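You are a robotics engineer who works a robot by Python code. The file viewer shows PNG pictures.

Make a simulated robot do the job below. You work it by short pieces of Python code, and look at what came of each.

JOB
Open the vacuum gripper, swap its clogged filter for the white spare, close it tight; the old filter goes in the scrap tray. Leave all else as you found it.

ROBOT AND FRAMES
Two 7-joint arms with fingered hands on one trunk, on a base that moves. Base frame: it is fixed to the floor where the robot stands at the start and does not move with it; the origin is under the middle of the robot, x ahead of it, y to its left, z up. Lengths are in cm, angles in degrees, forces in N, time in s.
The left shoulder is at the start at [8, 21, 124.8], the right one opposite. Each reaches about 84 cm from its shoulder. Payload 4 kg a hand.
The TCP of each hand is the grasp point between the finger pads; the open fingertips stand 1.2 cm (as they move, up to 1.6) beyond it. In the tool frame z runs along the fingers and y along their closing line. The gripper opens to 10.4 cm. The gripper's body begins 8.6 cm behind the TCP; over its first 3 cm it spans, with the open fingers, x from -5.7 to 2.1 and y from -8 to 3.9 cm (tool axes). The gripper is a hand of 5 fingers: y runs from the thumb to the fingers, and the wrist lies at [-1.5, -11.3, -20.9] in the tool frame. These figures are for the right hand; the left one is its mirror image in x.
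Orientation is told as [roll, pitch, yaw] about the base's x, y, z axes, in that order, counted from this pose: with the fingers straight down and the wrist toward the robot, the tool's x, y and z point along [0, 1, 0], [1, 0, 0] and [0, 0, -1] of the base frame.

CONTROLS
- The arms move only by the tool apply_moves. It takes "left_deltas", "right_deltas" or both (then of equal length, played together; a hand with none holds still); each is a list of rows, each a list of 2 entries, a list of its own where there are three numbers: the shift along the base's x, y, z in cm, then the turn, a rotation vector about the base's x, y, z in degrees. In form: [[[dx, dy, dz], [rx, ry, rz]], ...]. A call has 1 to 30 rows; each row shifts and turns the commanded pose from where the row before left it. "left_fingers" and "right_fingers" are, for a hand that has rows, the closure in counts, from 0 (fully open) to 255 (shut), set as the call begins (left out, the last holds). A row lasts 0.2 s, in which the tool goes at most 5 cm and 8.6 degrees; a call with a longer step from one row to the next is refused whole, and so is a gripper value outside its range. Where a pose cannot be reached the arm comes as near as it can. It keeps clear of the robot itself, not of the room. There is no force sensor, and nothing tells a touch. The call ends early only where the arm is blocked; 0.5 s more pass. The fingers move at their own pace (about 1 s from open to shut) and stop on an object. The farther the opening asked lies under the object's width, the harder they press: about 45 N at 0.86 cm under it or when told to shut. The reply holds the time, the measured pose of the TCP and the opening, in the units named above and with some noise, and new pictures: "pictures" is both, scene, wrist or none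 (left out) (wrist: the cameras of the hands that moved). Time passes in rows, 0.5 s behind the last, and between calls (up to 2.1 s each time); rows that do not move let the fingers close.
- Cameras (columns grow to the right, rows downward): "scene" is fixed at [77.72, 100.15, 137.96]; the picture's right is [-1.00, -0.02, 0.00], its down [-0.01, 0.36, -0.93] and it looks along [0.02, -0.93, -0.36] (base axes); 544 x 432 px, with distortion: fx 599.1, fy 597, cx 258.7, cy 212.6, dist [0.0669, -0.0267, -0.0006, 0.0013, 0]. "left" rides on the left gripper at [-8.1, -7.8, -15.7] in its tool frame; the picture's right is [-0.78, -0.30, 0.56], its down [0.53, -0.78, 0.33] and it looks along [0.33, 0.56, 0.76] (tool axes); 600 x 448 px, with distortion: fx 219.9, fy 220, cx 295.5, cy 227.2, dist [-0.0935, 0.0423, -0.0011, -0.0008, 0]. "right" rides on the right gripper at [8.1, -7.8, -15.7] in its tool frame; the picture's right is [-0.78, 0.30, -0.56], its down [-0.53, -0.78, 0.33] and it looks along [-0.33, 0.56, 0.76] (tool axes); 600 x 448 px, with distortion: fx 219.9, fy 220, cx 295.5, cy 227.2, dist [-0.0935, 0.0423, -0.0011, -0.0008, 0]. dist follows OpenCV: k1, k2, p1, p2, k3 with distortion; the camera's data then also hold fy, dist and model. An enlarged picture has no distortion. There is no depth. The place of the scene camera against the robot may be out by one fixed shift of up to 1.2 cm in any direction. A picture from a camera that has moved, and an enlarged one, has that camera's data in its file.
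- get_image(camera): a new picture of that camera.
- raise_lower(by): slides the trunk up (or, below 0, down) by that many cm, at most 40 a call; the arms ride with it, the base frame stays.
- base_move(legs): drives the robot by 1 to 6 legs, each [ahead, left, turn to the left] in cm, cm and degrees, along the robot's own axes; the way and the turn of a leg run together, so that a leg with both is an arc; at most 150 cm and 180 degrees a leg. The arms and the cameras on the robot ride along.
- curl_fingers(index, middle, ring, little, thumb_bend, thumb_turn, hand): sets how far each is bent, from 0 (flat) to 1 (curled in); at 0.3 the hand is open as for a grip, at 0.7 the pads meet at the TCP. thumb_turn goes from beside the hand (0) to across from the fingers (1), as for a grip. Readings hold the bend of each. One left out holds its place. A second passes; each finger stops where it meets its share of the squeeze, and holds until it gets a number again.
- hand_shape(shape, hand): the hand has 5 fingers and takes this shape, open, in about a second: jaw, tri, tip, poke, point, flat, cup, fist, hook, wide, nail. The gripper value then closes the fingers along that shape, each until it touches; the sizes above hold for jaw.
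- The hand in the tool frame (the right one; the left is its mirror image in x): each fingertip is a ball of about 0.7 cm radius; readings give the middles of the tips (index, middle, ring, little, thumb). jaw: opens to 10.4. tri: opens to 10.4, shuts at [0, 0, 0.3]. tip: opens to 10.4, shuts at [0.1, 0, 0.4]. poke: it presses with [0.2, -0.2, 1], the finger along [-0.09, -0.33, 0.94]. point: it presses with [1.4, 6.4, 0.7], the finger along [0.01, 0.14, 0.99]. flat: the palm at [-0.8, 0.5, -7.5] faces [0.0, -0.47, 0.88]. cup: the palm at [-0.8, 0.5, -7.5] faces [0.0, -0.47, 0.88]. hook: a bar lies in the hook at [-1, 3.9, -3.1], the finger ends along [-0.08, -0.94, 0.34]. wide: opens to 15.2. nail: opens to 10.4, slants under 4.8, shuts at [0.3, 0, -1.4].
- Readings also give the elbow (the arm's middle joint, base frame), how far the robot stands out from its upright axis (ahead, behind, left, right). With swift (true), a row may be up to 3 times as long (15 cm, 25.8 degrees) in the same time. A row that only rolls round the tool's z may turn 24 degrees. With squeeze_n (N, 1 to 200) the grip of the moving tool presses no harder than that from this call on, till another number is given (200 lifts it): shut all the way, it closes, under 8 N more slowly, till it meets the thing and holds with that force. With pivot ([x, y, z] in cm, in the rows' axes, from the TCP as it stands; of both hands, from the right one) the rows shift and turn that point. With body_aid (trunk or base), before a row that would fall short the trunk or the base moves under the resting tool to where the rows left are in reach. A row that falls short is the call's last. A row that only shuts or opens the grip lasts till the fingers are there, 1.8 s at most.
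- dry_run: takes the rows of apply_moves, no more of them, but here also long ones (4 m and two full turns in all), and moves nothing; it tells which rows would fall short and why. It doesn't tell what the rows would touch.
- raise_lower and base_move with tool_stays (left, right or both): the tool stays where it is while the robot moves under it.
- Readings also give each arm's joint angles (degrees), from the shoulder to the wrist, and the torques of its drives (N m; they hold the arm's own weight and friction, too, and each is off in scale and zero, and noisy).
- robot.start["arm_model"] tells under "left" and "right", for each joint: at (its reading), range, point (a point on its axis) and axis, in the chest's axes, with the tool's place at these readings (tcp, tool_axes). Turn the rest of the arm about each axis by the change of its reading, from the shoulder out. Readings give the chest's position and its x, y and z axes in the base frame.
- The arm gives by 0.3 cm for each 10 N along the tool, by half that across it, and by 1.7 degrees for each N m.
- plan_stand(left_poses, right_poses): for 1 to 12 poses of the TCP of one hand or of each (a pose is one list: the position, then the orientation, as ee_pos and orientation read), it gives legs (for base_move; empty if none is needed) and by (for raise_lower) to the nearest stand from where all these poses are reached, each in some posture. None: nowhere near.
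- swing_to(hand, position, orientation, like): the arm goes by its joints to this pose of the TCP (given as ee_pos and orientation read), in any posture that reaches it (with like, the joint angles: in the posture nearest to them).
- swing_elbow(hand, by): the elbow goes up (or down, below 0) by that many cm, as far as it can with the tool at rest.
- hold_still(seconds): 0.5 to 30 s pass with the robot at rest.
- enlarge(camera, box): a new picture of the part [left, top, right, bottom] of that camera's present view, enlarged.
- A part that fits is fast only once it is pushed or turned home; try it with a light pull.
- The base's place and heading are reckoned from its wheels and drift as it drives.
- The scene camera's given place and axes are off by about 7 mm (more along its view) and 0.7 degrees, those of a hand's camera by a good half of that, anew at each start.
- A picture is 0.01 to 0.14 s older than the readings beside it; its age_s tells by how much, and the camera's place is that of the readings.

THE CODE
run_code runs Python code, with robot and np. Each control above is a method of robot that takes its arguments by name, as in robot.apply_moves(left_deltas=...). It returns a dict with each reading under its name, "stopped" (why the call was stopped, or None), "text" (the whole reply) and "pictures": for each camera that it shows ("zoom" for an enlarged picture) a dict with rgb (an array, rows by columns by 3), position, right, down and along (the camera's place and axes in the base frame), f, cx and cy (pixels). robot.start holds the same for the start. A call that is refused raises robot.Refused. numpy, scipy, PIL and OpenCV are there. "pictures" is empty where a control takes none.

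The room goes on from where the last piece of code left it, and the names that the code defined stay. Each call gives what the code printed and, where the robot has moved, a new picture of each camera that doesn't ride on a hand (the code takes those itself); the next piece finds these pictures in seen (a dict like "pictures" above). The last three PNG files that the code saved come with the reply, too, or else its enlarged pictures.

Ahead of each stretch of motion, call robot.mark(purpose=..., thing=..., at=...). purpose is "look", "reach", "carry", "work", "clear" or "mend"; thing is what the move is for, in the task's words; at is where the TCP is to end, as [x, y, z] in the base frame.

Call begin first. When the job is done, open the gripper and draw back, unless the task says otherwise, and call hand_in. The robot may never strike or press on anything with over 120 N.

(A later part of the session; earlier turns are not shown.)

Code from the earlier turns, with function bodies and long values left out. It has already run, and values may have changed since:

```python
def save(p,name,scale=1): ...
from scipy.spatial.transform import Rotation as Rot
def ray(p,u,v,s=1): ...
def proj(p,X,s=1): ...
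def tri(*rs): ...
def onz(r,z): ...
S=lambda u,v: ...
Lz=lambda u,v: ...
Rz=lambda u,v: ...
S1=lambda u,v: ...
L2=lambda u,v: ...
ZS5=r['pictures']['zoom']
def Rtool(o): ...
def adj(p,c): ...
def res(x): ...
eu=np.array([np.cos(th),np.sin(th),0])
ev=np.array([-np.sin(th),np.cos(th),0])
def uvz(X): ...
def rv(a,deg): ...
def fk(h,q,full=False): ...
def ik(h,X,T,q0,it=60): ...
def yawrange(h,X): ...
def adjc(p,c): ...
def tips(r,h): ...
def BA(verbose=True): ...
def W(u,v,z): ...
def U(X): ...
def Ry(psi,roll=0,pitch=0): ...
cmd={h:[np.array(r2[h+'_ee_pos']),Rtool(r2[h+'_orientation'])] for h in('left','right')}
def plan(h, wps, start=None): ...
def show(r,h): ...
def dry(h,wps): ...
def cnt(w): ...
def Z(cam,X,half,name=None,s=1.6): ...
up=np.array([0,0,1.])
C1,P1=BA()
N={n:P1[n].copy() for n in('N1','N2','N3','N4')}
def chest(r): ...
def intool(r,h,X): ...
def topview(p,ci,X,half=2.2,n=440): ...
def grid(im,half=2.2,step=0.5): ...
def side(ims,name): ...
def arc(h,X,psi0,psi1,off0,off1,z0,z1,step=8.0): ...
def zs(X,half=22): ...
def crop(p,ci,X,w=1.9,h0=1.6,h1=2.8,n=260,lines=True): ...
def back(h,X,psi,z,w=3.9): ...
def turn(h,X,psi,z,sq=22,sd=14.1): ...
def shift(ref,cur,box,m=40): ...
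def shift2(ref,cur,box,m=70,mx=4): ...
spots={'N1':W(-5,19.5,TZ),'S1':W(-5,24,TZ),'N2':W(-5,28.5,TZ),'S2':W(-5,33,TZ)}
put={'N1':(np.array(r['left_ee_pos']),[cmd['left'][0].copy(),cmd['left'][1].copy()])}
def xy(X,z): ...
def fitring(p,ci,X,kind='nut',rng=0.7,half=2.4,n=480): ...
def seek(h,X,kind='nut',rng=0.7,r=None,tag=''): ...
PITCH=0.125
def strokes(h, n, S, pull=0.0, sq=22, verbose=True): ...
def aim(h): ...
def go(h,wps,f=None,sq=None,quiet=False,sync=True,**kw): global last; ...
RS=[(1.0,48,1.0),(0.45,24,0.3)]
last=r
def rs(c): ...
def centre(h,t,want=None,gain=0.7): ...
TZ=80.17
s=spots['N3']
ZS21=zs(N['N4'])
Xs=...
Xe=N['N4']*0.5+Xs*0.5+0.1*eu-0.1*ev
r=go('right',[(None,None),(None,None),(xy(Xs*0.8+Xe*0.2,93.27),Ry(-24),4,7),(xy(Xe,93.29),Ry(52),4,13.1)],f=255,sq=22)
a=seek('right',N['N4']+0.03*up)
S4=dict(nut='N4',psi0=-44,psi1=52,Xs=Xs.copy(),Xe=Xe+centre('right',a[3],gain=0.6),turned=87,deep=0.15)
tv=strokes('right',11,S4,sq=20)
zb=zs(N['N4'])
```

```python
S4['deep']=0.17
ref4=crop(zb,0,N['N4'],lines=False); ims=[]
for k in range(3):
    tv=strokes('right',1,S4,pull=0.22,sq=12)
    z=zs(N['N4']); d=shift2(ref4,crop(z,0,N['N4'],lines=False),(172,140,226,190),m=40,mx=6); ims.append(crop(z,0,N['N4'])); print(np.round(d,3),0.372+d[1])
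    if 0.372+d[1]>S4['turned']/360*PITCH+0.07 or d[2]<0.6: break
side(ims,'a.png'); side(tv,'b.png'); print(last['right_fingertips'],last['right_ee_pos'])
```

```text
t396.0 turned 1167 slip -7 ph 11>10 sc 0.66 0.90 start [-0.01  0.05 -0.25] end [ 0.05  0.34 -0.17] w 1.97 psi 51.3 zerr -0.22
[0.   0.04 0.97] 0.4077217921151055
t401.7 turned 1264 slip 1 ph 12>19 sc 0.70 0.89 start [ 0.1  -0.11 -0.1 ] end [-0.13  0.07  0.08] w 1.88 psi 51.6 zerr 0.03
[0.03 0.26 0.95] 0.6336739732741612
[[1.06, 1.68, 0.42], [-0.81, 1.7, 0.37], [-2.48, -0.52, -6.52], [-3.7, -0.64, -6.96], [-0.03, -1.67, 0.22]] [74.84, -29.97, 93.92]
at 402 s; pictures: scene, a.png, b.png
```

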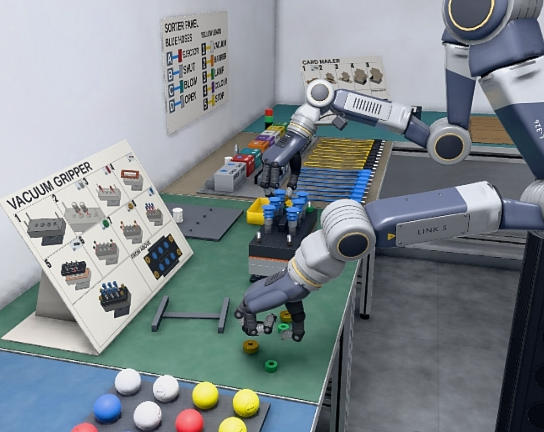

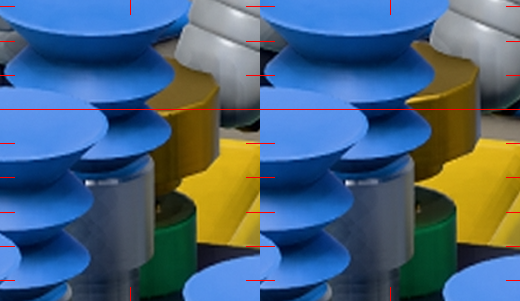

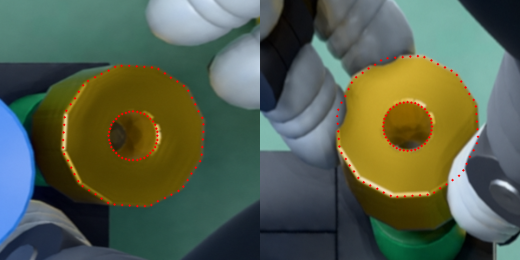

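```python
s=spots['N4']; robot.mark(purpose='carry',thing='right rear nut',at=list(s+1.3*up))
p=cmd['right'][0].copy()
r=go('right',[(p+1.0*up,None,0.5),(p+2.0*up,None,1.0),(W(2,-14.5,96),Ry(42),3),(W(-3.5,-21.5,92),Ry(20),4),(s+5.5*up,Ry(0),4),(s+2.1*up,None,2),(s+1.17*up,None,0.5)]); print(r['right_fingertips'])
zl=Z('right',np.array(r['right_ee_pos']),60,'b.png')
assert r['right_grip_width']>1.5
robot.mark(purpose='clear',thing='right rear nut',at=list(s+5*up))
r=go('right',[(None,None)],f=cnt(3.9))
a=seek('right',s+1.4*up); put['N4']=a[0]; tv=[a[2]]
robot.mark(purpose='reach',thing='right rear spacer',at=list(xy(N['N4'],90.25)))
r=go('right',[(s+5*up,None,3),(W(-2,-21,93),Ry(20),4.5)])
r=robot.hand_shape(shape='nail',hand='right'); last=r
Rr=Ry(45); p=xy(N['N4'],93.8)-Rr@np.array([0.2,-0.05,0])
r=go('right',[(W(1.5,-15,94.5),Ry(38),4),(p,Rr,2.5),(None,None)],f=cnt(2.9)); print(r['right_fingertips'])
a=seek('right',xy(N['N4'],92.0),RS); tv.append(a[2]); side(tv,'a.png'); zl=Z('right',xy(N['N4'],93.5),65,'c.png')
```

```text
t405.2 right uvz [ -5.88 -23.59  81.26] psi -0.7 err [ 0.1  -0.11 -0.08] [-0.05 -0.19 -0.7 ] w 1.85 tips [0.89, 1.4, 0.4] [-0.1, -1.9, 0.22] stop None
[[0.89, 1.4, 0.4], [-0.93, 1.52, 0.26], [-2.49, -0.37, -6.5], [-3.7, -0.64, -6.96], [-0.1, -1.9, 0.22]]
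   resync [-0.05  0.03  0.06]
t406.7 right uvz [ -5.9  -23.61  81.22] psi -0.7 err [ 0.12 -0.17 -0.18] [-0.15 -0.17 -0.7 ] w 3.96 tips [0.84, 2.69, 0.4] [-0.1, -2.82, 0.28] stop None
   seen uvz [ -6.28 -23.52  81.57] phase 27 score 0.84 in tool [ 0.08 -0.37 -0.35]
t408.2 right uvz [ -1.86 -21.1   92.9 ] psi 19.7 err [ 0.11 -0.13 -0.1 ] [-0.2  -0.02 -0.3 ] w 3.96 tips [0.84, 2.69, 0.4] [-0.1, -2.82, 0.28] stop None
t411.8 right uvz [  3.51 -10.05  93.65] psi 44.4 err [ 0.21  0.02 -0.15] [-0.31 -0.07 -0.6 ] w 2.91 tips [0.17, 1.97, -1.39] [0.1, -2.28, -1.64] stop None
[[0.17, 1.97, -1.39], [-0.84, -0.36, -4.78], [-2.48, -0.69, -5.56], [-3.59, -0.82, -6.19], [0.1, -2.28, -1.64]]
   seen uvz [  2.94 -10.31  92.  ] phase 0 score 0.80 in tool [ 0.23 -0.58  1.65]
at 412 s; pictures: scene, b.png, a.png, c.png
```

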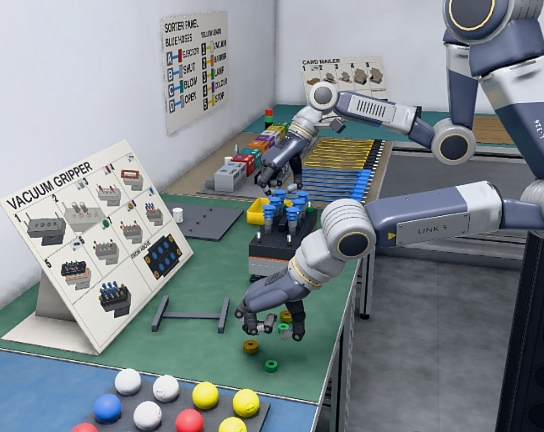

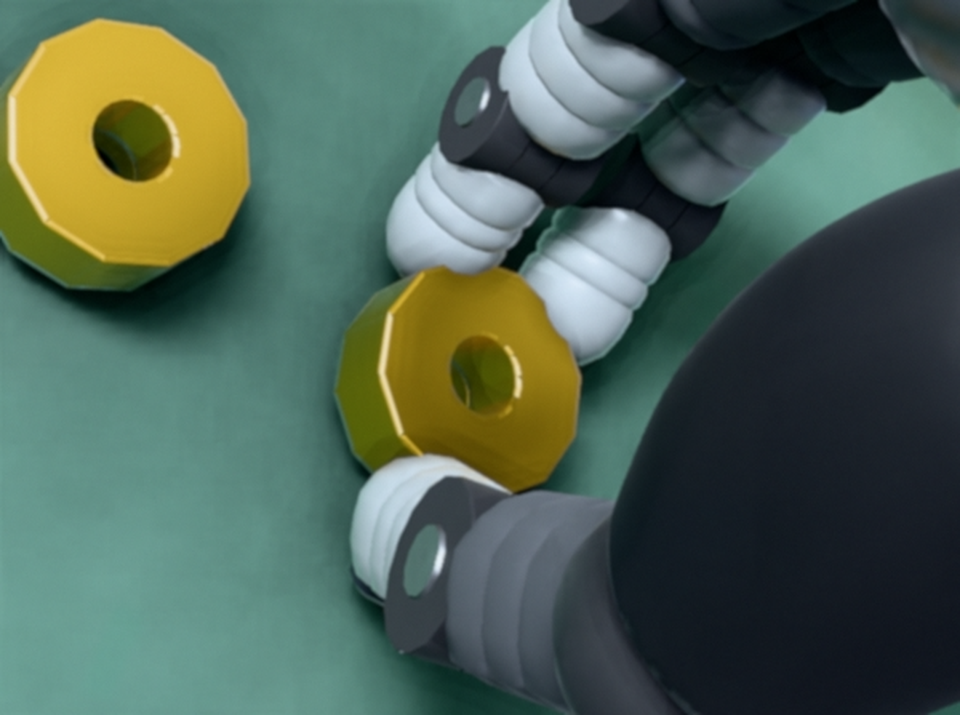

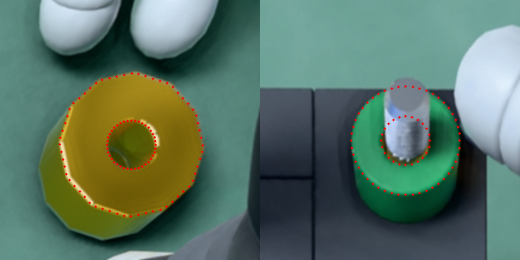

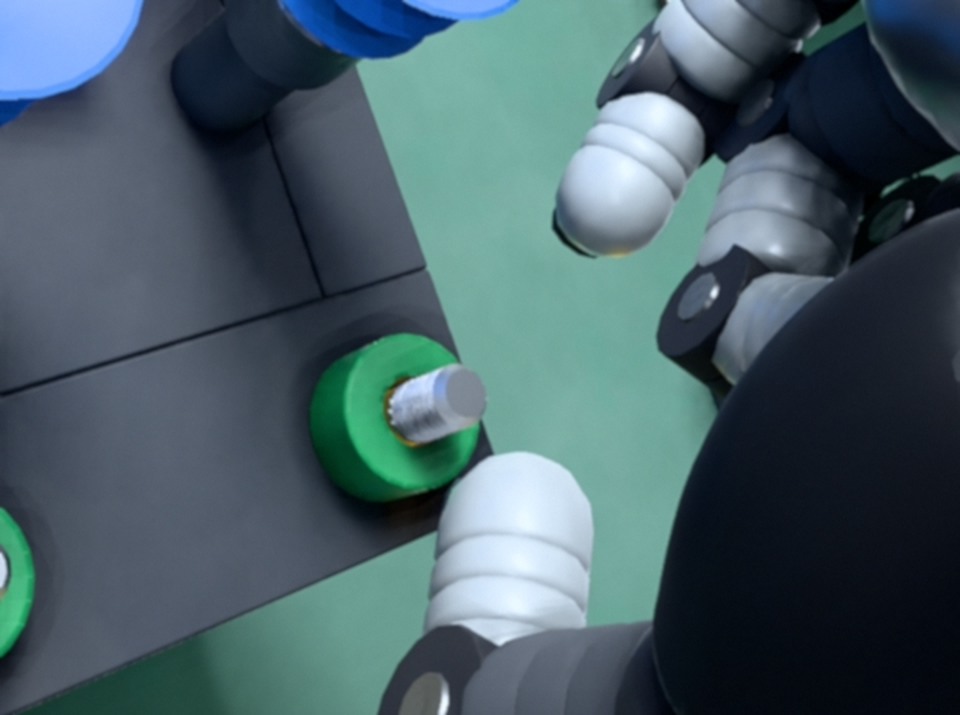

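```python
cmd['right'][1]=Rtool(last['right_orientation'])
p=xy(cmd['right'][0]+centre('right',a[3],want=(0.2,-0.08),gain=0.8),90.27)
r=go('right',[(p+1.5*up,Rr,2.2),(p,None,0.8),(None,None)]); print(r['right_fingertips'])
a=seek('right',xy(N['N4'],92.0),RS); zl=Z('right',xy(N['N4'],92),65,'b.png'); zb=zs(xy(N['N4'],92),26); side([crop(zb,0,xy(N['N4'],92),n=500,h0=2.6,h1=2.0,w=3.5)],'a.png')
```

```text
t412.8 right uvz [  3.17 -10.54  90.23] psi 44.9 err [ 0.12 -0.19 -0.04] [ 0.22  0.02 -0.1 ] w 2.95 tips [0.14, 2.27, -1.48] [0.24, -2.24, -1.49] stop None
[[0.14, 2.27, -1.48], [-0.88, -0.32, -4.77], [-2.53, -0.68, -5.45], [-3.5, -0.96, -6.16], [0.24, -2.24, -1.49]]
   seen uvz [  3.15 -10.24  92.  ] phase 0 score 0.79 in tool [ 0.24  0.2  -1.77]
at 413 s; pictures: scene, b.png, a.png
```

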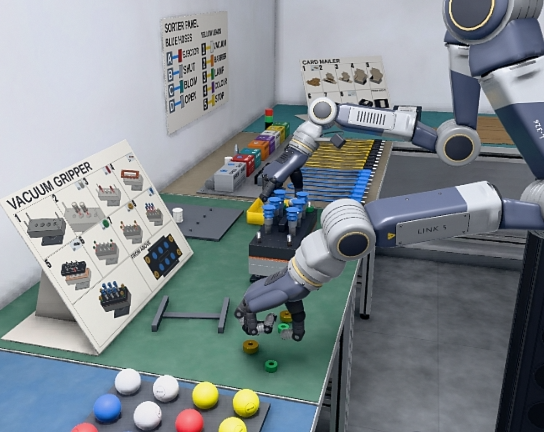

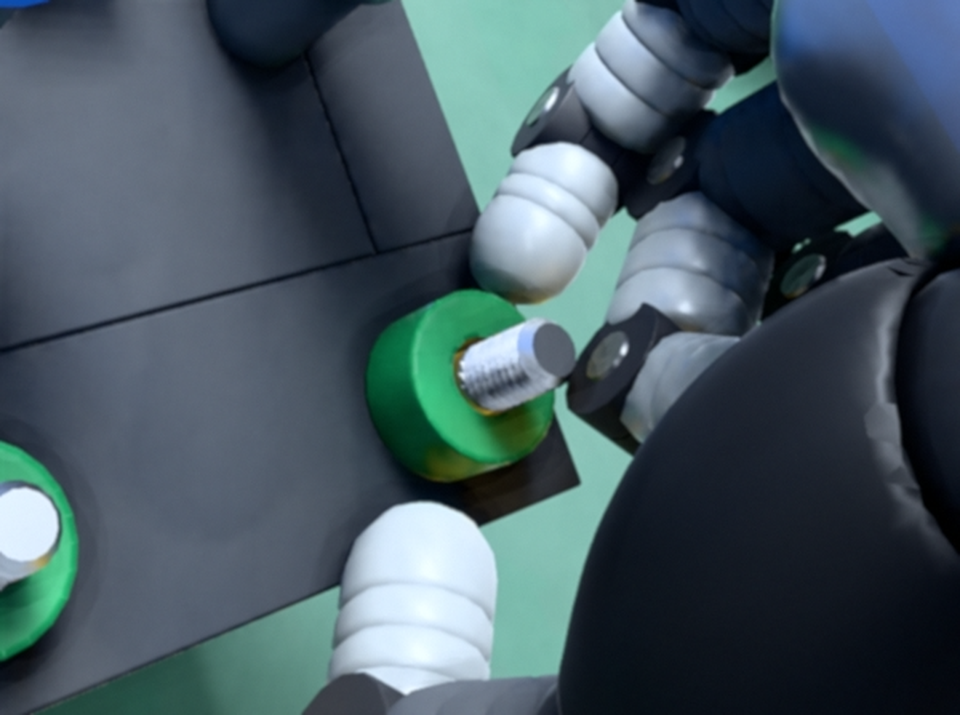

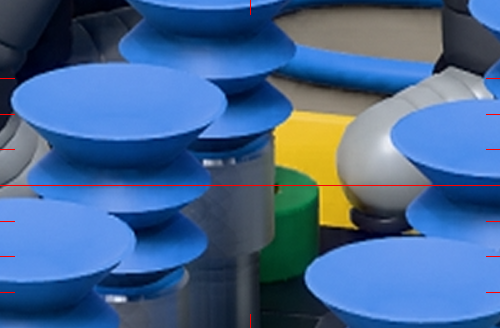

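```python
p=cmd['right'][0]+centre('right',a[3],want=(0.2,-0.05),gain=0.7)
r=go('right',[(p,None)],sync=False)
r=go('right',[(None,None)],f=255,sq=4,sync=False); T=r['right_fingertips']
zl=Z('right',xy(N['N4'],92),55); ims=[np.asarray(zl['rgb']).astype(np.uint8)]
if T[0][1]-T[4][1]<3.5:
    robot.mark(purpose='carry',thing='right rear spacer',at=list(xy(spots['S4'],79.5)))
    r=go('right',[(p+1.3*up,None,0.65)],sync=False)
    zl=Z('right',xy(N['N4'],93),55); ims.append(np.asarray(zl['rgb']).astype(np.uint8))
side(ims,'a.png')
```

```text
t413.4 right uvz [  3.32 -10.28  90.34] psi 44.9 err [ 0.19 -0.09  0.07] [ 0.27 -0.07 -0.1 ] w 2.97 tips [0.14, 2.27, -1.48] [0.24, -2.24, -1.49] stop None
t414.6 right uvz [  3.34 -10.27  90.35] psi 44.9 err [ 0.21 -0.09  0.08] [ 0.27 -0.07 -0.1 ] w 1.58 tips [0.26, 1.43, -1.4] [0.18, -1.63, -1.62] stop None
t415.5 right uvz [  3.19 -10.24  91.42] psi 44.9 err [ 0.07 -0.02 -0.15] [ 0.22  0.02 -0.1 ] w 1.3 tips [0.27, 1.29, -1.42] [0.29, -1.46, -1.54] stop None
at 416 s; pictures: scene, a.png
```

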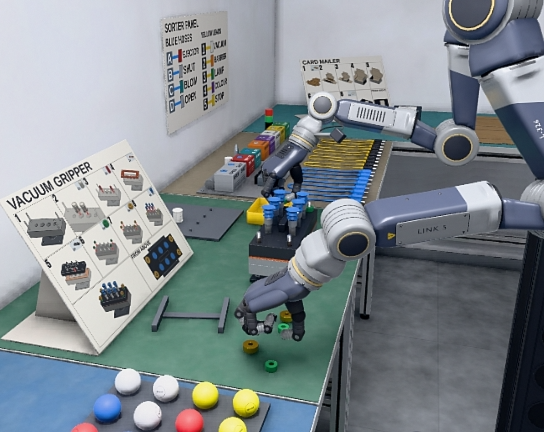

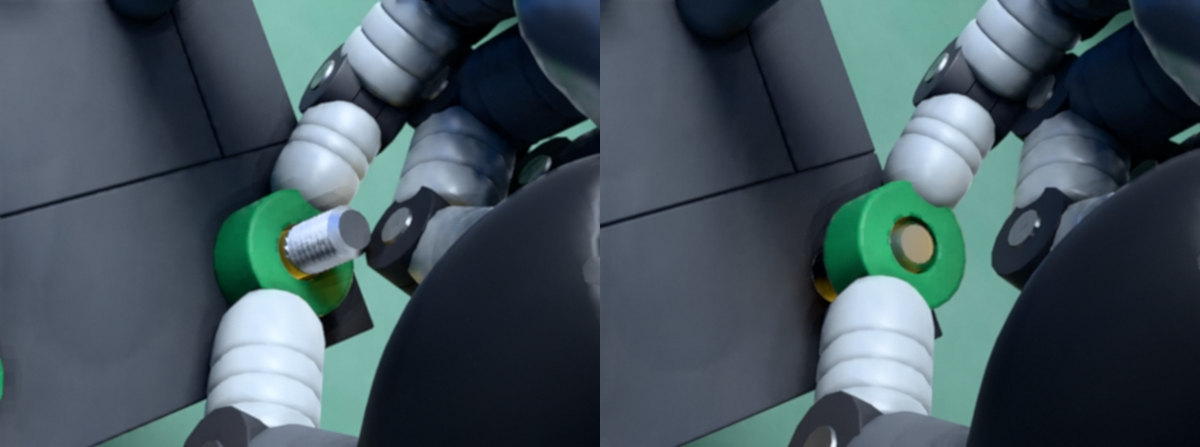

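```python
s=spots['S4']
p=cmd['right'][0].copy()
r=go('right',[(p+1.9*up,None,0.65),(W(2.5,-13,93.5),Ry(42),2),(W(-1,-22,91),Ry(26),3.4),(W(-5,-33,85),Ry(5),3.4),(s+1.7*up,Ry(0),2),(xy(s,80.0),None,0.9),(xy(s,79.45),None,0.3)])
zl=Z('right',np.array(r['right_ee_pos'])+1.3*up,55,'b.png'); T=r['right_fingertips']; assert T[0][1]-T[4][1]>2.2
robot.mark(purpose='clear',thing='right rear spacer',at=list(s+5*up))
r=go('right',[(None,None)],f=cnt(3.1))
a=seek('right',s+1.0*up,RS); put['S4']=a[0]; tv=[a[2]]
robot.mark(purpose='reach',thing='right front spacer',at=list(xy(N['N3'],90.25)))
Rr=Ry(-45); p=xy(N['N3'],93.8)-Rr@np.array([0.2,-0.05,0])
dry('right',[(s+4*up,None,3),(W(-5,-26,92),Ry(-20),4.5),(W(-3.5,-15,94.5),Ry(-40),4),(p,Rr,2.5),(xy(p,90.3),None)])
side(tv,'a.png')
```

```text
t420.4 right uvz [ -5.93 -35.6   79.46] psi 0.2 err [ 0.04 -0.11  0.01] [ 0.19 -0.05  0.2 ] w 1.26 tips [0.34, 1.37, -1.34] [0.29, -1.46, -1.54] stop None
t421.9 right uvz [ -5.92 -35.59  79.47] psi 0.2 err [ 0.05 -0.11  0.02] [ 0.19 -0.05  0.2 ] w 3.08 tips [0.23, 2.3, -1.29] [0.11, -2.49, -1.48] stop None
   seen uvz [ -6.29 -35.33  81.17] phase 0 score 0.85 in tool [ 0.27 -0.37 -1.7 ]
11 every row is in reach
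right fingertips at the last pose, as now bent (base frame): [[70.2, -30.2, 91.6], [67.9, -28.4, 95.1], [66.4, -29.0, 96.0], [65.4, -29.5, 96.6], [67.8, -26.1, 91.8]]
at 422 s; pictures: scene, b.png, a.png
```

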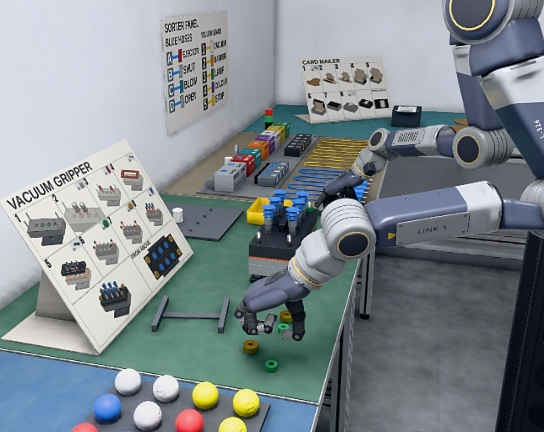

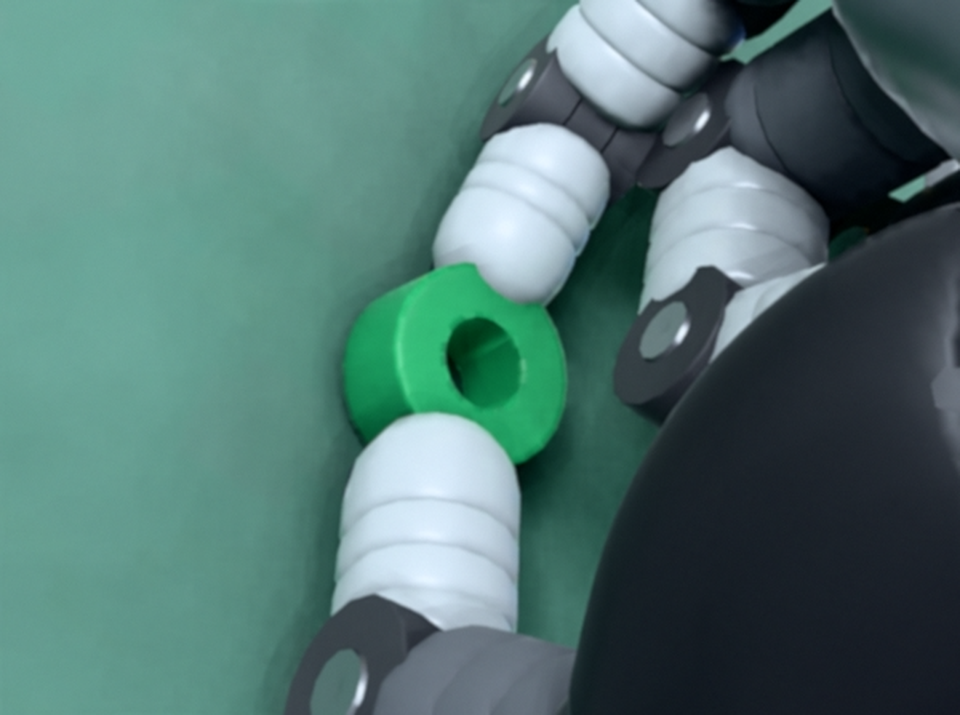

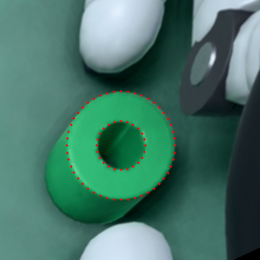

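```python
r=go('right',[(s+4*up,None,3),(W(-5,-26,92),Ry(-20),4.5),(W(-3.5,-15,94.5),Ry(-40),4),(p,Rr,2.5),(None,None)],f=cnt(2.9))
a=seek('right',xy(N['N3'],92.0),RS); tv=[a[2]]
p=xy(cmd['right'][0]+centre('right',a[3],want=(0.2,-0.08),gain=0.6),90.27)
assert a[3][2]>1 and np.hypot(*a[3][:2])<0.8
r=go('right',[(p+1.5*up,Rr,2.2),(p,None,0.8),(None,None)]); print(r['right_fingertips'])
a=seek('right',xy(N['N3'],92.0),RS); tv.append(a[2]); zl=Z('right',xy(N['N3'],92),75,'b.png'); side(tv,'a.png')
zb=zs(xy(N['N3'],92),26); side([crop(zb,0,xy(N['N3'],92),n=500,h0=5,h1=2.0,w=3.5)],'c.png')
```

```text
resync [0.05 0.02 0.05]
t424.5 right uvz [ -3.07 -10.11  93.69] psi -45.0 err [ 0.12  0.05 -0.11] [-0.17 -0.1   0.  ] w 2.97 tips [0.21, 2.23, -1.26] [0.24, -2.33, -1.52] stop None
   seen uvz [ -3.28 -10.    92.  ] phase 0 score 0.55 in tool [-0.07 -0.23  1.69]
   resync [-0.05 -0.04 -0.03]
t425.4 right uvz [ -3.26 -10.01  90.22] psi -44.9 err [ 0.14  0.2  -0.05] [-0.26 -0.15  0.1 ] w 2.96 tips [0.19, 2.07, -1.3] [0.24, -2.33, -1.52] stop None
[[0.19, 2.07, -1.3], [-0.91, -0.4, -4.83], [-2.46, -0.69, -5.58], [-3.54, -0.89, -6.17], [0.24, -2.33, -1.52]]
   seen uvz [ -3.24 -10.    92.  ] phase 0 score 0.35 in tool [ 0.03  0.02 -1.78]
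at 425 s; pictures: scene, b.png, a.png, c.png
```

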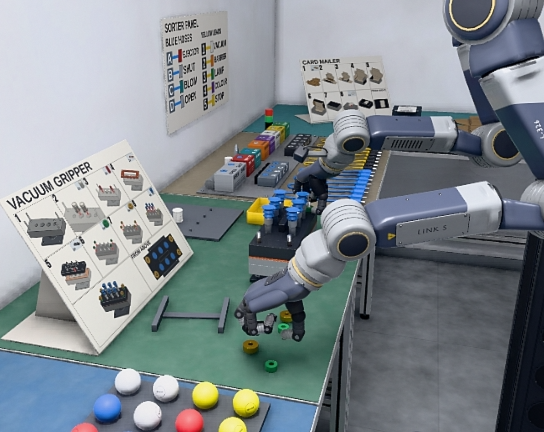

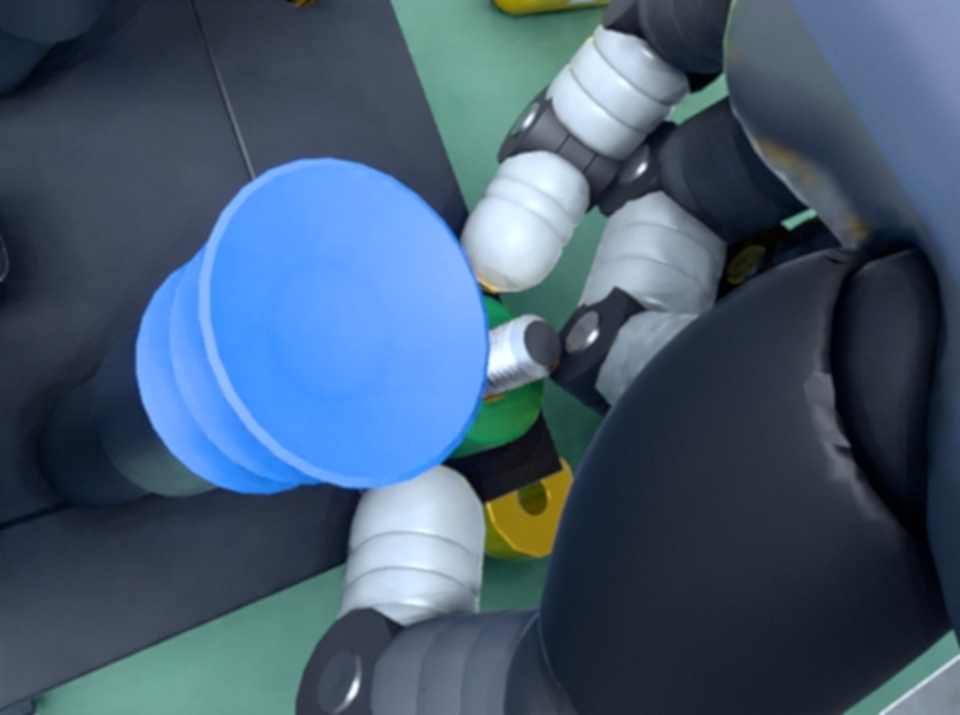

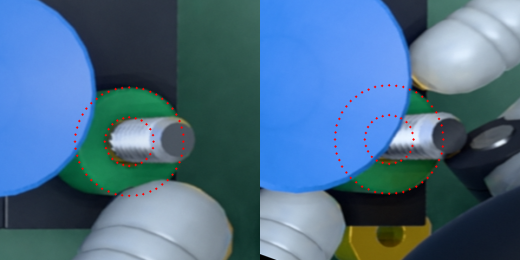

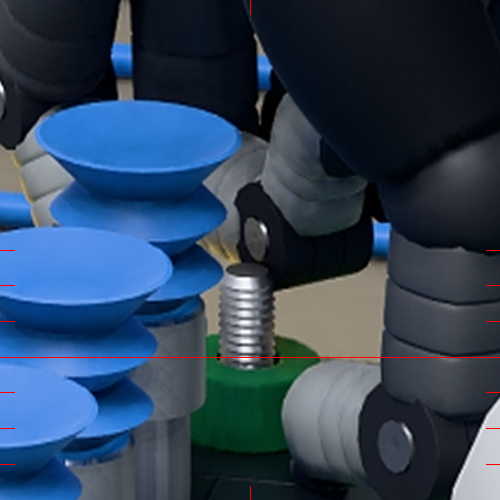

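```python
p=cmd['right'][0]+centre('right',a[3],want=(0.2,-0.08),gain=0.7)
r=go('right',[(p,None)],sync=False)
r=go('right',[(None,None)],f=255,sq=4,sync=False); T=r['right_fingertips']
ims=[crop(zs(xy(N['N3'],92),26),0,xy(N['N3'],92),n=450,h0=3,h1=2.0,w=3)]
if T[0][1]-T[4][1]<3.5:
    robot.mark(purpose='carry',thing='right front spacer',at=list(xy(spots['S3'],79.5)))
    r=go('right',[(p+1.3*up,None,0.65)],sync=False)
    zl=Z('right',xy(N['N3'],93),55,'b.png'); ims.append(crop(zs(xy(N['N3'],92),26),0,xy(N['N3'],92),n=450,h0=3,h1=2.0,w=3))
side(ims,'a.png')
```

```text
t425.8 right uvz [ -3.47 -10.17  90.29] psi -44.9 err [-0.03  0.21  0.02] [-0.26 -0.15  0.1 ] w 2.97 tips [0.19, 2.1, -1.41] [0.24, -2.33, -1.52] stop None
t427.2 right uvz [ -3.29 -10.34  90.31] psi -44.9 err [0.1  0.01 0.04] [-0.17 -0.1   0.1 ] w 1.47 tips [0.3, 1.39, -1.35] [0.23, -1.58, -1.57] stop None
t428.0 right uvz [ -3.32 -10.28  91.55] psi -44.9 err [ 0.08  0.07 -0.02] [-0.17 -0.1   0.1 ] w 1.39 tips [0.3, 1.39, -1.35] [0.23, -1.58, -1.57] stop None
at 428 s; pictures: scene, b.png, a.png
```

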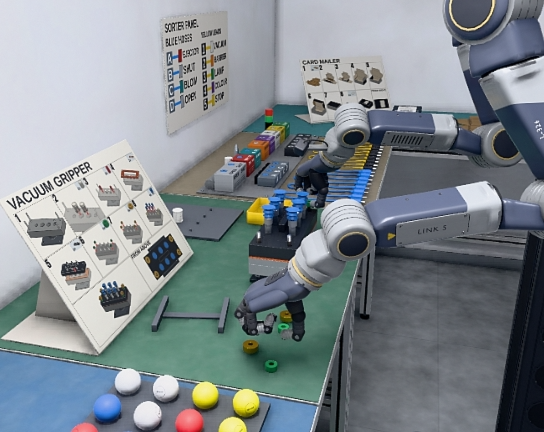

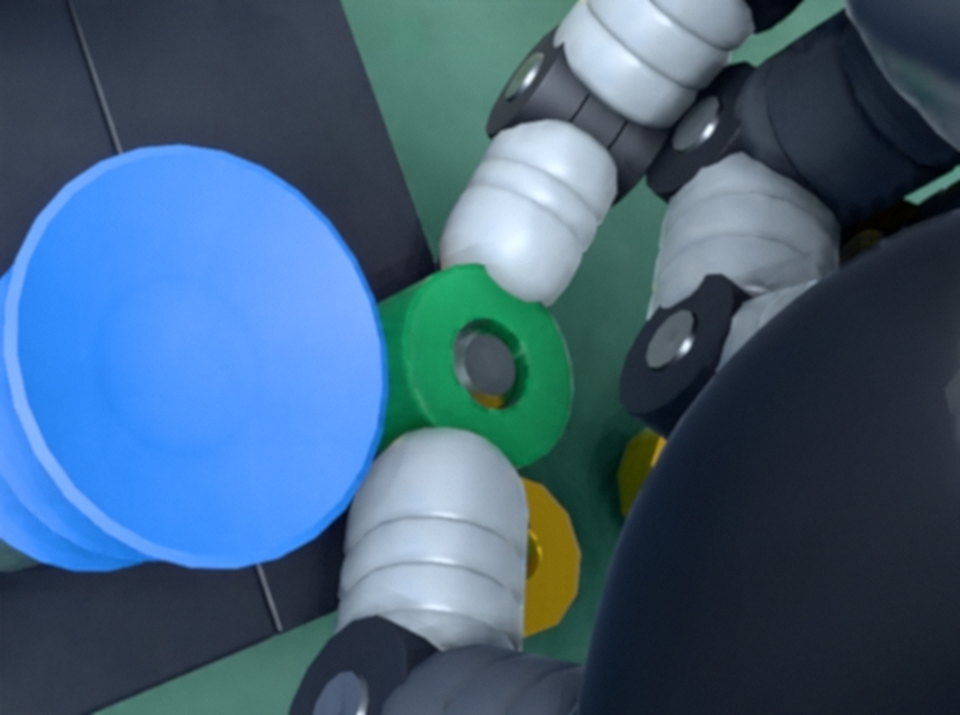

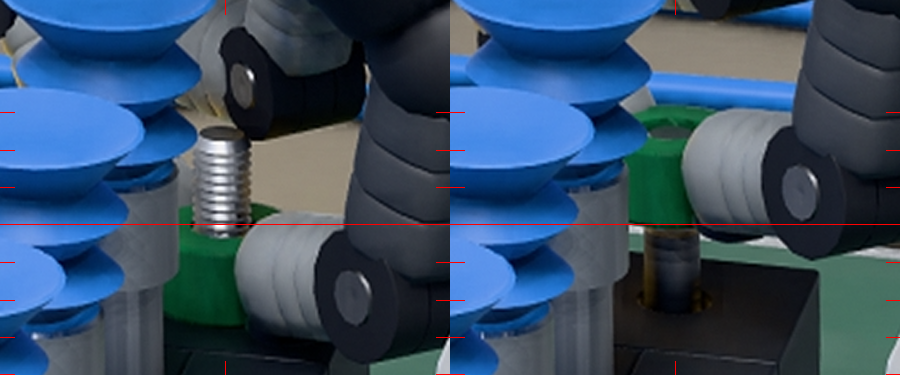

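```python
s=spots['S3']=W(-6,-28.2,TZ)
p=cmd['right'][0].copy()
r=go('right',[(p+1.9*up,None,0.65),(W(-3.8,-13.5,93.5),Ry(-42),2),(W(-5,-21,91),Ry(-24),3.4),(W(-6,-27,85.5),Ry(-5),3.4),(s+1.7*up,Ry(0),2),(xy(s,80.0),None,0.9),(xy(s,79.45),None,0.3)])
zl=Z('right',np.array(r['right_ee_pos'])+1.3*up,75,'b.png'); T=r['right_fingertips']; assert T[0][1]-T[4][1]>2.2
robot.mark(purpose='clear',thing='right front spacer',at=list(s+8*up))
r=go('right',[(None,None)],f=cnt(3.1))
a=seek('right',s+1.0*up,RS); put['S3']=a[0]; tv=[a[2]]
r=go('right',[(s+3.5*up,None,2.5),(W(-5,-27,92),None,4.5)])
side(tv,'a.png'); Rw=robot.get_image(camera='right')['pictures']['right']; save(Rw,'c.png',1.6)
```

```text
t431.9 right uvz [ -6.05 -28.02  79.47] psi 0.0 err [-0.    0.19  0.02] [ 0.32  0.02 -0.  ] w 1.5 tips [0.4, 1.34, -1.4] [0.25, -1.66, -1.42] stop None
   resync [0.03 0.02 0.06]
t433.3 right uvz [ -6.05 -28.02  79.49] psi 0.0 err [-0.04  0.17 -0.02] [ 0.32  0.02 -0.  ] w 3.16 tips [0.18, 2.29, -1.36] [0.24, -2.4, -1.45] stop None
   seen uvz [ -6.22 -27.81  81.17] phase 0 score 0.85 in tool [ 0.22 -0.17 -1.68]
t434.7 right uvz [ -4.95 -27.04  91.99] psi -0.1 err [ 0.04 -0.05 -0.01] [ 0.22  0.05 -0.1 ] w 3.17 tips [0.18, 2.29, -1.36] [0.24, -2.4, -1.45] stop None
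at 435 s; pictures: scene, b.png, a.png, c.png
```

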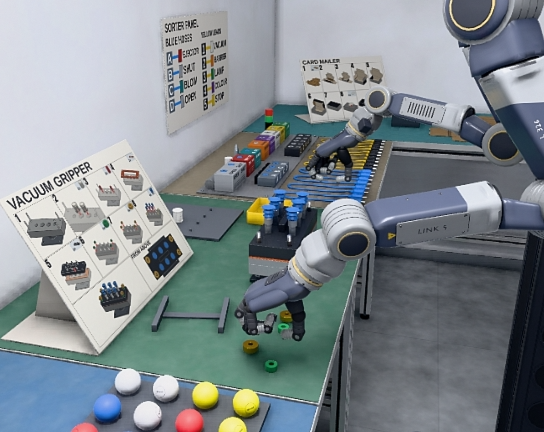

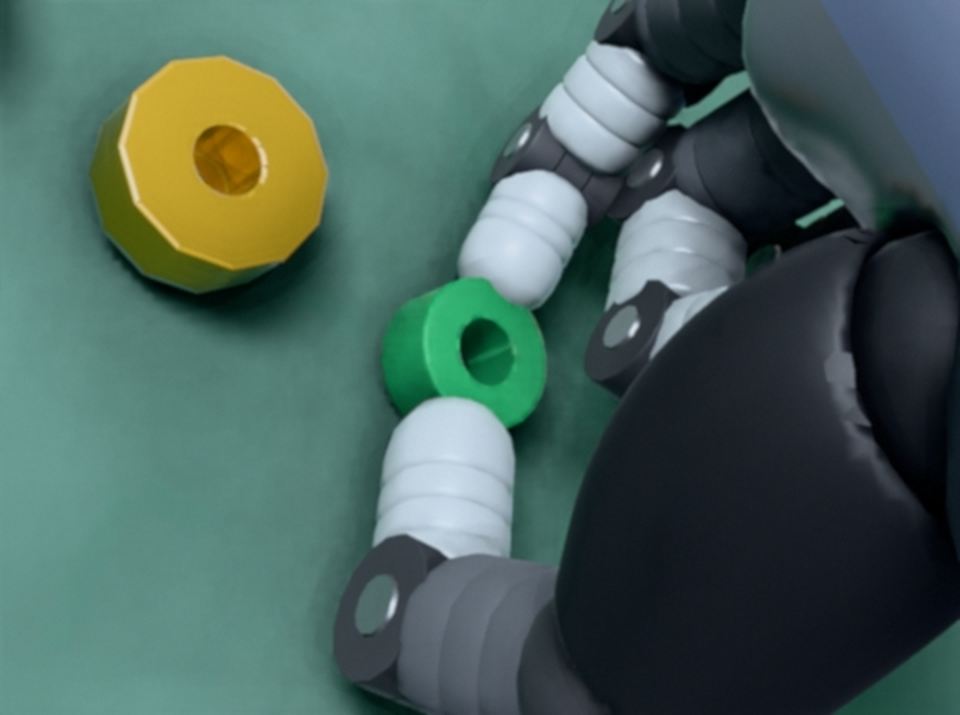

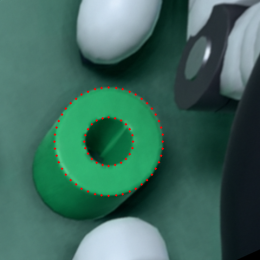

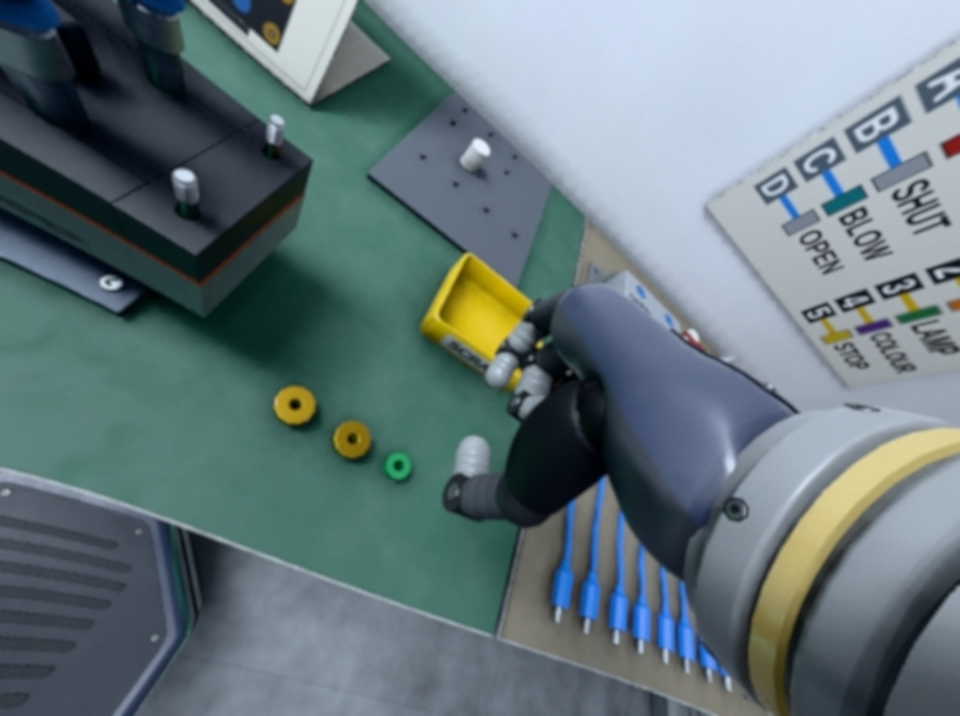

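```python
ZS5a=adjc(ZS5,C1[0]); k2=P1['k2']
def onvert(r_,X):
    o,d=r_; t=((X[:2]-o[:2])@d[:2])/(d[:2]@d[:2]); return (o+t*d)[2]
print([round(onvert(ray(ZS5a,559,v,1.8),k2),2) for v in(153,217,224,308)], [U(P1[k]) for k in('k1','k2','k3','k4')])
RL=rv(eu,-15)@Ry(0); RR=rv(eu,15)@Ry(0)
def plan2(segs):
    st_={h:[cmd[h][0].copy(),cmd[h][1].copy()] for h in cmd}; rows={h:[] for h in cmd}
    for sg in segs:
        pl,Rl,pr,Rr_,sc=sg[:5]; sd=sg[5] if len(sg)>5 else 8.3
        d={}
        for h,p2,R2 in(('left',pl,Rl),('right',pr,Rr_)):
            p,R=st_[h]; p2=p if p2 is None else np.array(p2,float); R2=R if R2 is None else R2
            d[h]=(p2-p,np.degrees(Rot.from_matrix(R2@R.T).as_rotvec())); st_[h]=[p2,R2]
        n=max(1,int(np.ceil(max(max(np.linalg.norm(a)/sc,np.linalg.norm(b)/sd) for a,b in d.values())-1e-6)))
        for h in d: rows[h]+=[[list(map(float,d[h][0]/n)),list(map(float,d[h][1]/n))]]*n
    return rows,st_
def sync2():
    for h in cmd:
        a_=aim(h)
        if np.linalg.norm(a_-cmd[h][0])>0.07: print('  resync',h,a_-cmd[h][0]); cmd[h][0]=a_
def go2(segs,f=None,sq=None,sync=True):
    global last
    if sync: sync2()
    rows,end=plan2(segs); a=dict(left_deltas=rows['left'],right_deltas=rows['right'])
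    if f is not None: a.update(left_fingers=int(f),right_fingers=int(f))
    if sq is not None: a['squeeze_n']=sq
    r=robot.apply_moves(**a); cmd.update(end); last=r; show(r,'left'); show(r,'right')
    if r['stopped']: print(r['text']); raise RuntimeError('stopped')
    return r
def both(u,z,sc,dv=0,R=False): return (W(u,8.2+dv,z),RL if R else None,W(u,-8.2-dv,z),RR if R else None,sc)
rows,_=plan2([(W(-4,26,96),None,W(-4,-22,96),None,8),both(0,96.5,8,R=True),both(0,90.3,8),both(0,96.3,8),both(13.5,96.3,8),both(13.5,82.1,8)])
print(robot.dry_run(left_deltas=rows['left'],right_deltas=rows['right'])['text'])
```

```text
[np.float64(91.08), np.float64(88.39), np.float64(88.09), np.float64(84.49)] [array([-4.83, 11.54, 91.03]), array([ 4.72, 11.59, 91.01]), array([ -4.69, -11.64,  91.  ]), array([  4.89, -11.54,  91.01])]
every row is in reach
left fingertips at the last pose, as now bent (base frame): [[91.8, -15.1, 83.4], [89.6, -12.6, 86.4], [89.7, -10.7, 86.8], [90.0, -9.5, 87.1], [87.3, -13.9, 83.6]]
right fingertips at the last pose, as now bent (base frame): [[87.7, -31.2, 83.5], [84.6, -32.4, 86.5], [83.8, -34.0, 86.7], [83.4, -35.2, 87.1], [83.1, -30.1, 83.6]]
at 435 s; pictures: scene
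```

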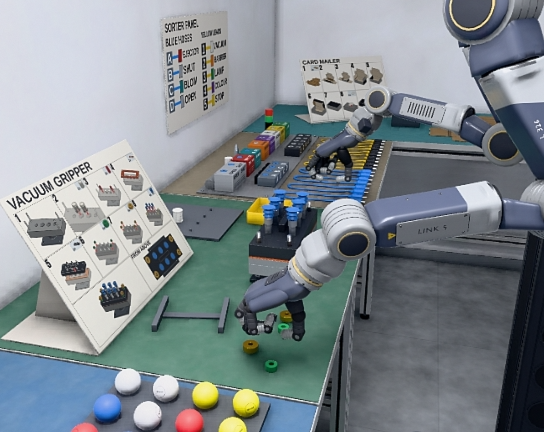

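```python
robot.mark(purpose='reach',thing='cover',at=list(W(0,8.2,90.3)))
r=robot.hand_shape(shape='wide',hand='left'); r=robot.hand_shape(shape='wide',hand='right'); last=r
print(r['left_fingertips'],r['left_grip_width'])
for h in cmd: cmd[h][1]=Rtool(r[h+'_orientation'])
r=go2([(W(-4,27,94),rv(eu,-6)@Ry(0),W(-3.5,-22,95),rv(eu,6)@Ry(0),4),(W(-1,14,96),RL,W(-1,-14,96),RR,4),both(0,95.3,2.2,R=True),(None,None,None,None,1)],f=62)
print(r['left_fingertips'],r['right_fingertips'],r['left_elbow'],r['right_elbow'])
La=robot.get_image(camera='left')['pictures']['left']; save(La,'a.png',1.6); Ra=robot.get_image(camera='right')['pictures']['right']; save(Ra,'b.png',1.6)
Z('scene',W(0,5,99),75,'c.png');
```

```text
[[-0.49, 8.2, -1.53], [1.08, 8.35, -1.31], [2.78, 8.28, -1.63], [4.64, 7.84, -3.82], [0.0, -8.39, -1.5]] 15.19
  resync left [-0.05 -0.07  0.02]
t439.4 left uvz [-0.02  8.09 95.3 ] psi -0.2 err [-0.05 -0.11  0.  ] [-0.07  0.12 -0.2 ] w 11.45 tips [-0.63, 6.41, 0.01] [-0.09, -6.46, -0.07] stop None
t439.4 right uvz [-0.06 -8.2  95.3 ] psi -0.3 err [-0.06  0.02  0.  ] [-0.03 -0.1  -0.3 ] w 11.44 tips [0.59, 6.44, 0.0] [-0.03, -6.47, -0.14] stop None
[[-0.63, 6.41, 0.01], [1.1, 6.36, 0.14], [2.73, 6.55, -0.31], [4.34, 6.17, -2.26], [-0.09, -6.46, -0.07]] [[0.59, 6.44, 0.0], [-1.16, 6.5, 0.1], [-2.83, 6.49, -0.35], [-4.31, 6.25, -2.3], [-0.03, -6.47, -0.14]] [43.41, 14.09, 106.65] [30.75, -29.32, 106.37]
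at 439 s; pictures: scene, a.png, b.png, c.png
```

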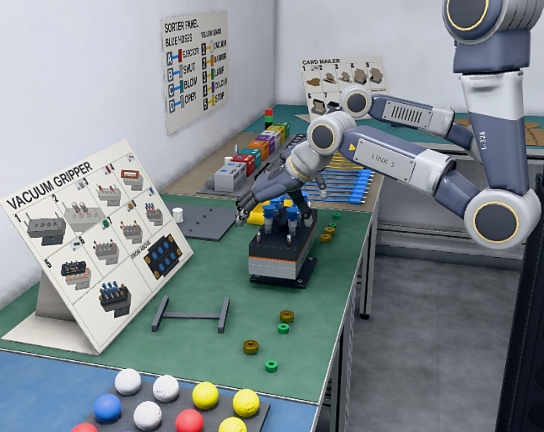

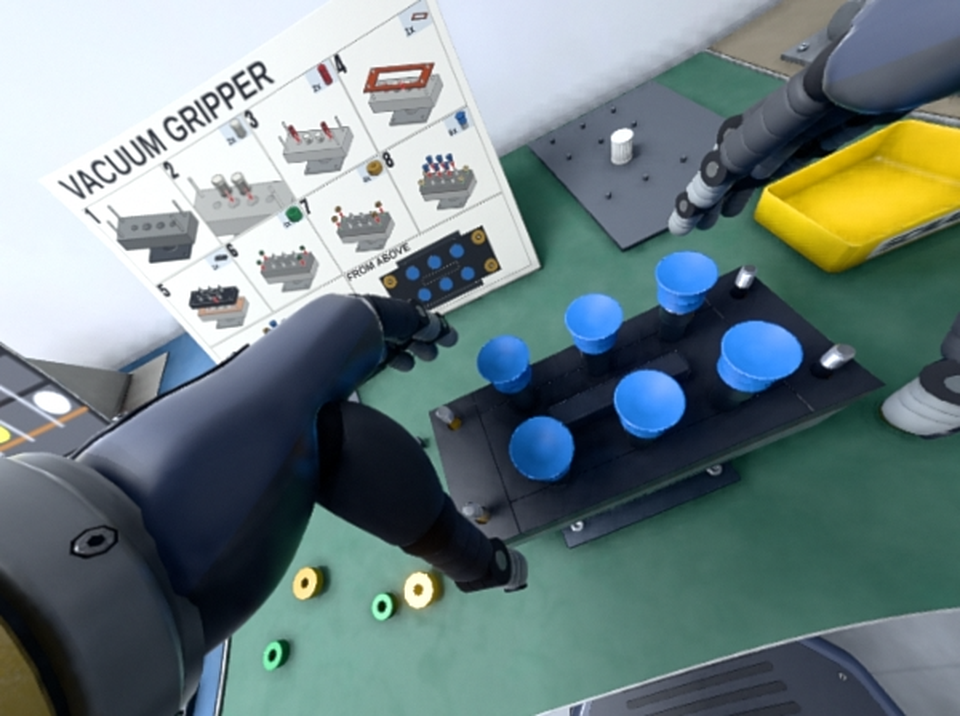

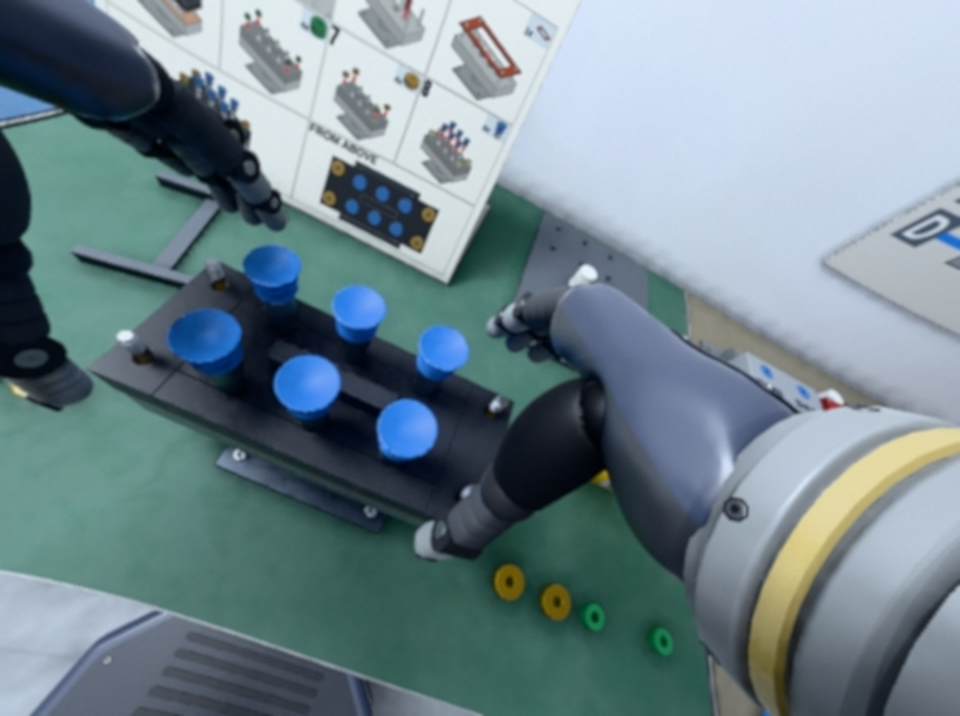

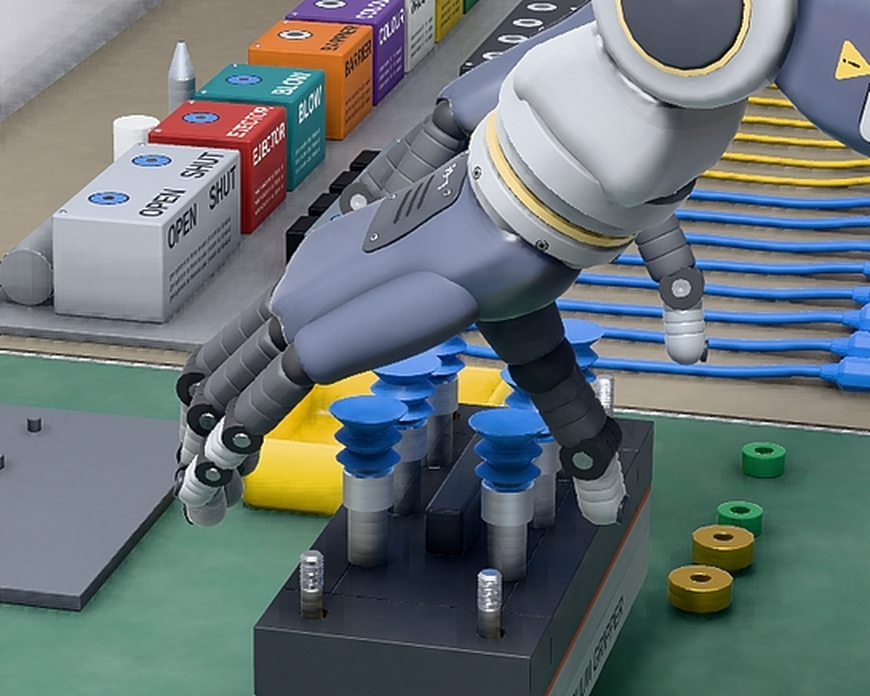

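```python
r=go2([both(0,92,1.8),both(0,90.25,1),(None,None,None,None,1)])
Z('left',W(0,2,92),190,'a.png'); Z('right',W(0,-2,92),190,'b.png'); Z('scene',W(0,8,92),55,'c.png')
print([U(t) for t in tips(r,'left')],[U(t) for t in tips(r,'right')])
print(r['left_joint torques'],r['right_joint torques']); rT0=r
```

```text
t440.7 left uvz [ 0.12  8.13 90.18] psi -0.2 err [ 0.1  -0.1  -0.07] [-0.17  0.15 -0.2 ] w 11.45 tips [-0.63, 6.41, 0.01] [-0.09, -6.46, -0.07] stop None
t440.7 right uvz [ 0.02 -8.05 90.14] psi -0.2 err [ 0.05  0.14 -0.11] [ 0.07 -0.12 -0.2 ] w 11.44 tips [0.59, 6.44, 0.0] [-0.03, -6.47, -0.14] stop None
[array([ 6.53,  7.5 , 90.32]), array([ 6.49,  9.14, 89.75]), array([ 6.68, 10.83, 89.75]), array([ 6.31, 12.89, 91.21]), array([-6.34,  8.09, 90.28])] [array([ 6.46, -7.5 , 90.3 ]), array([ 6.51, -9.17, 89.75]), array([  6.5 , -10.9 ,  89.75]), array([  6.25, -12.83,  91.25]), array([-6.45, -8.09, 90.26])]
[-0.27, 2.28, 0.24, 9.16, -0.1, 0.79, -0.11] [0.23, 2.65, -0.35, 6.48, 0.05, 0.97, -0.01]
at 441 s; pictures: scene, a.png, b.png, c.png
```

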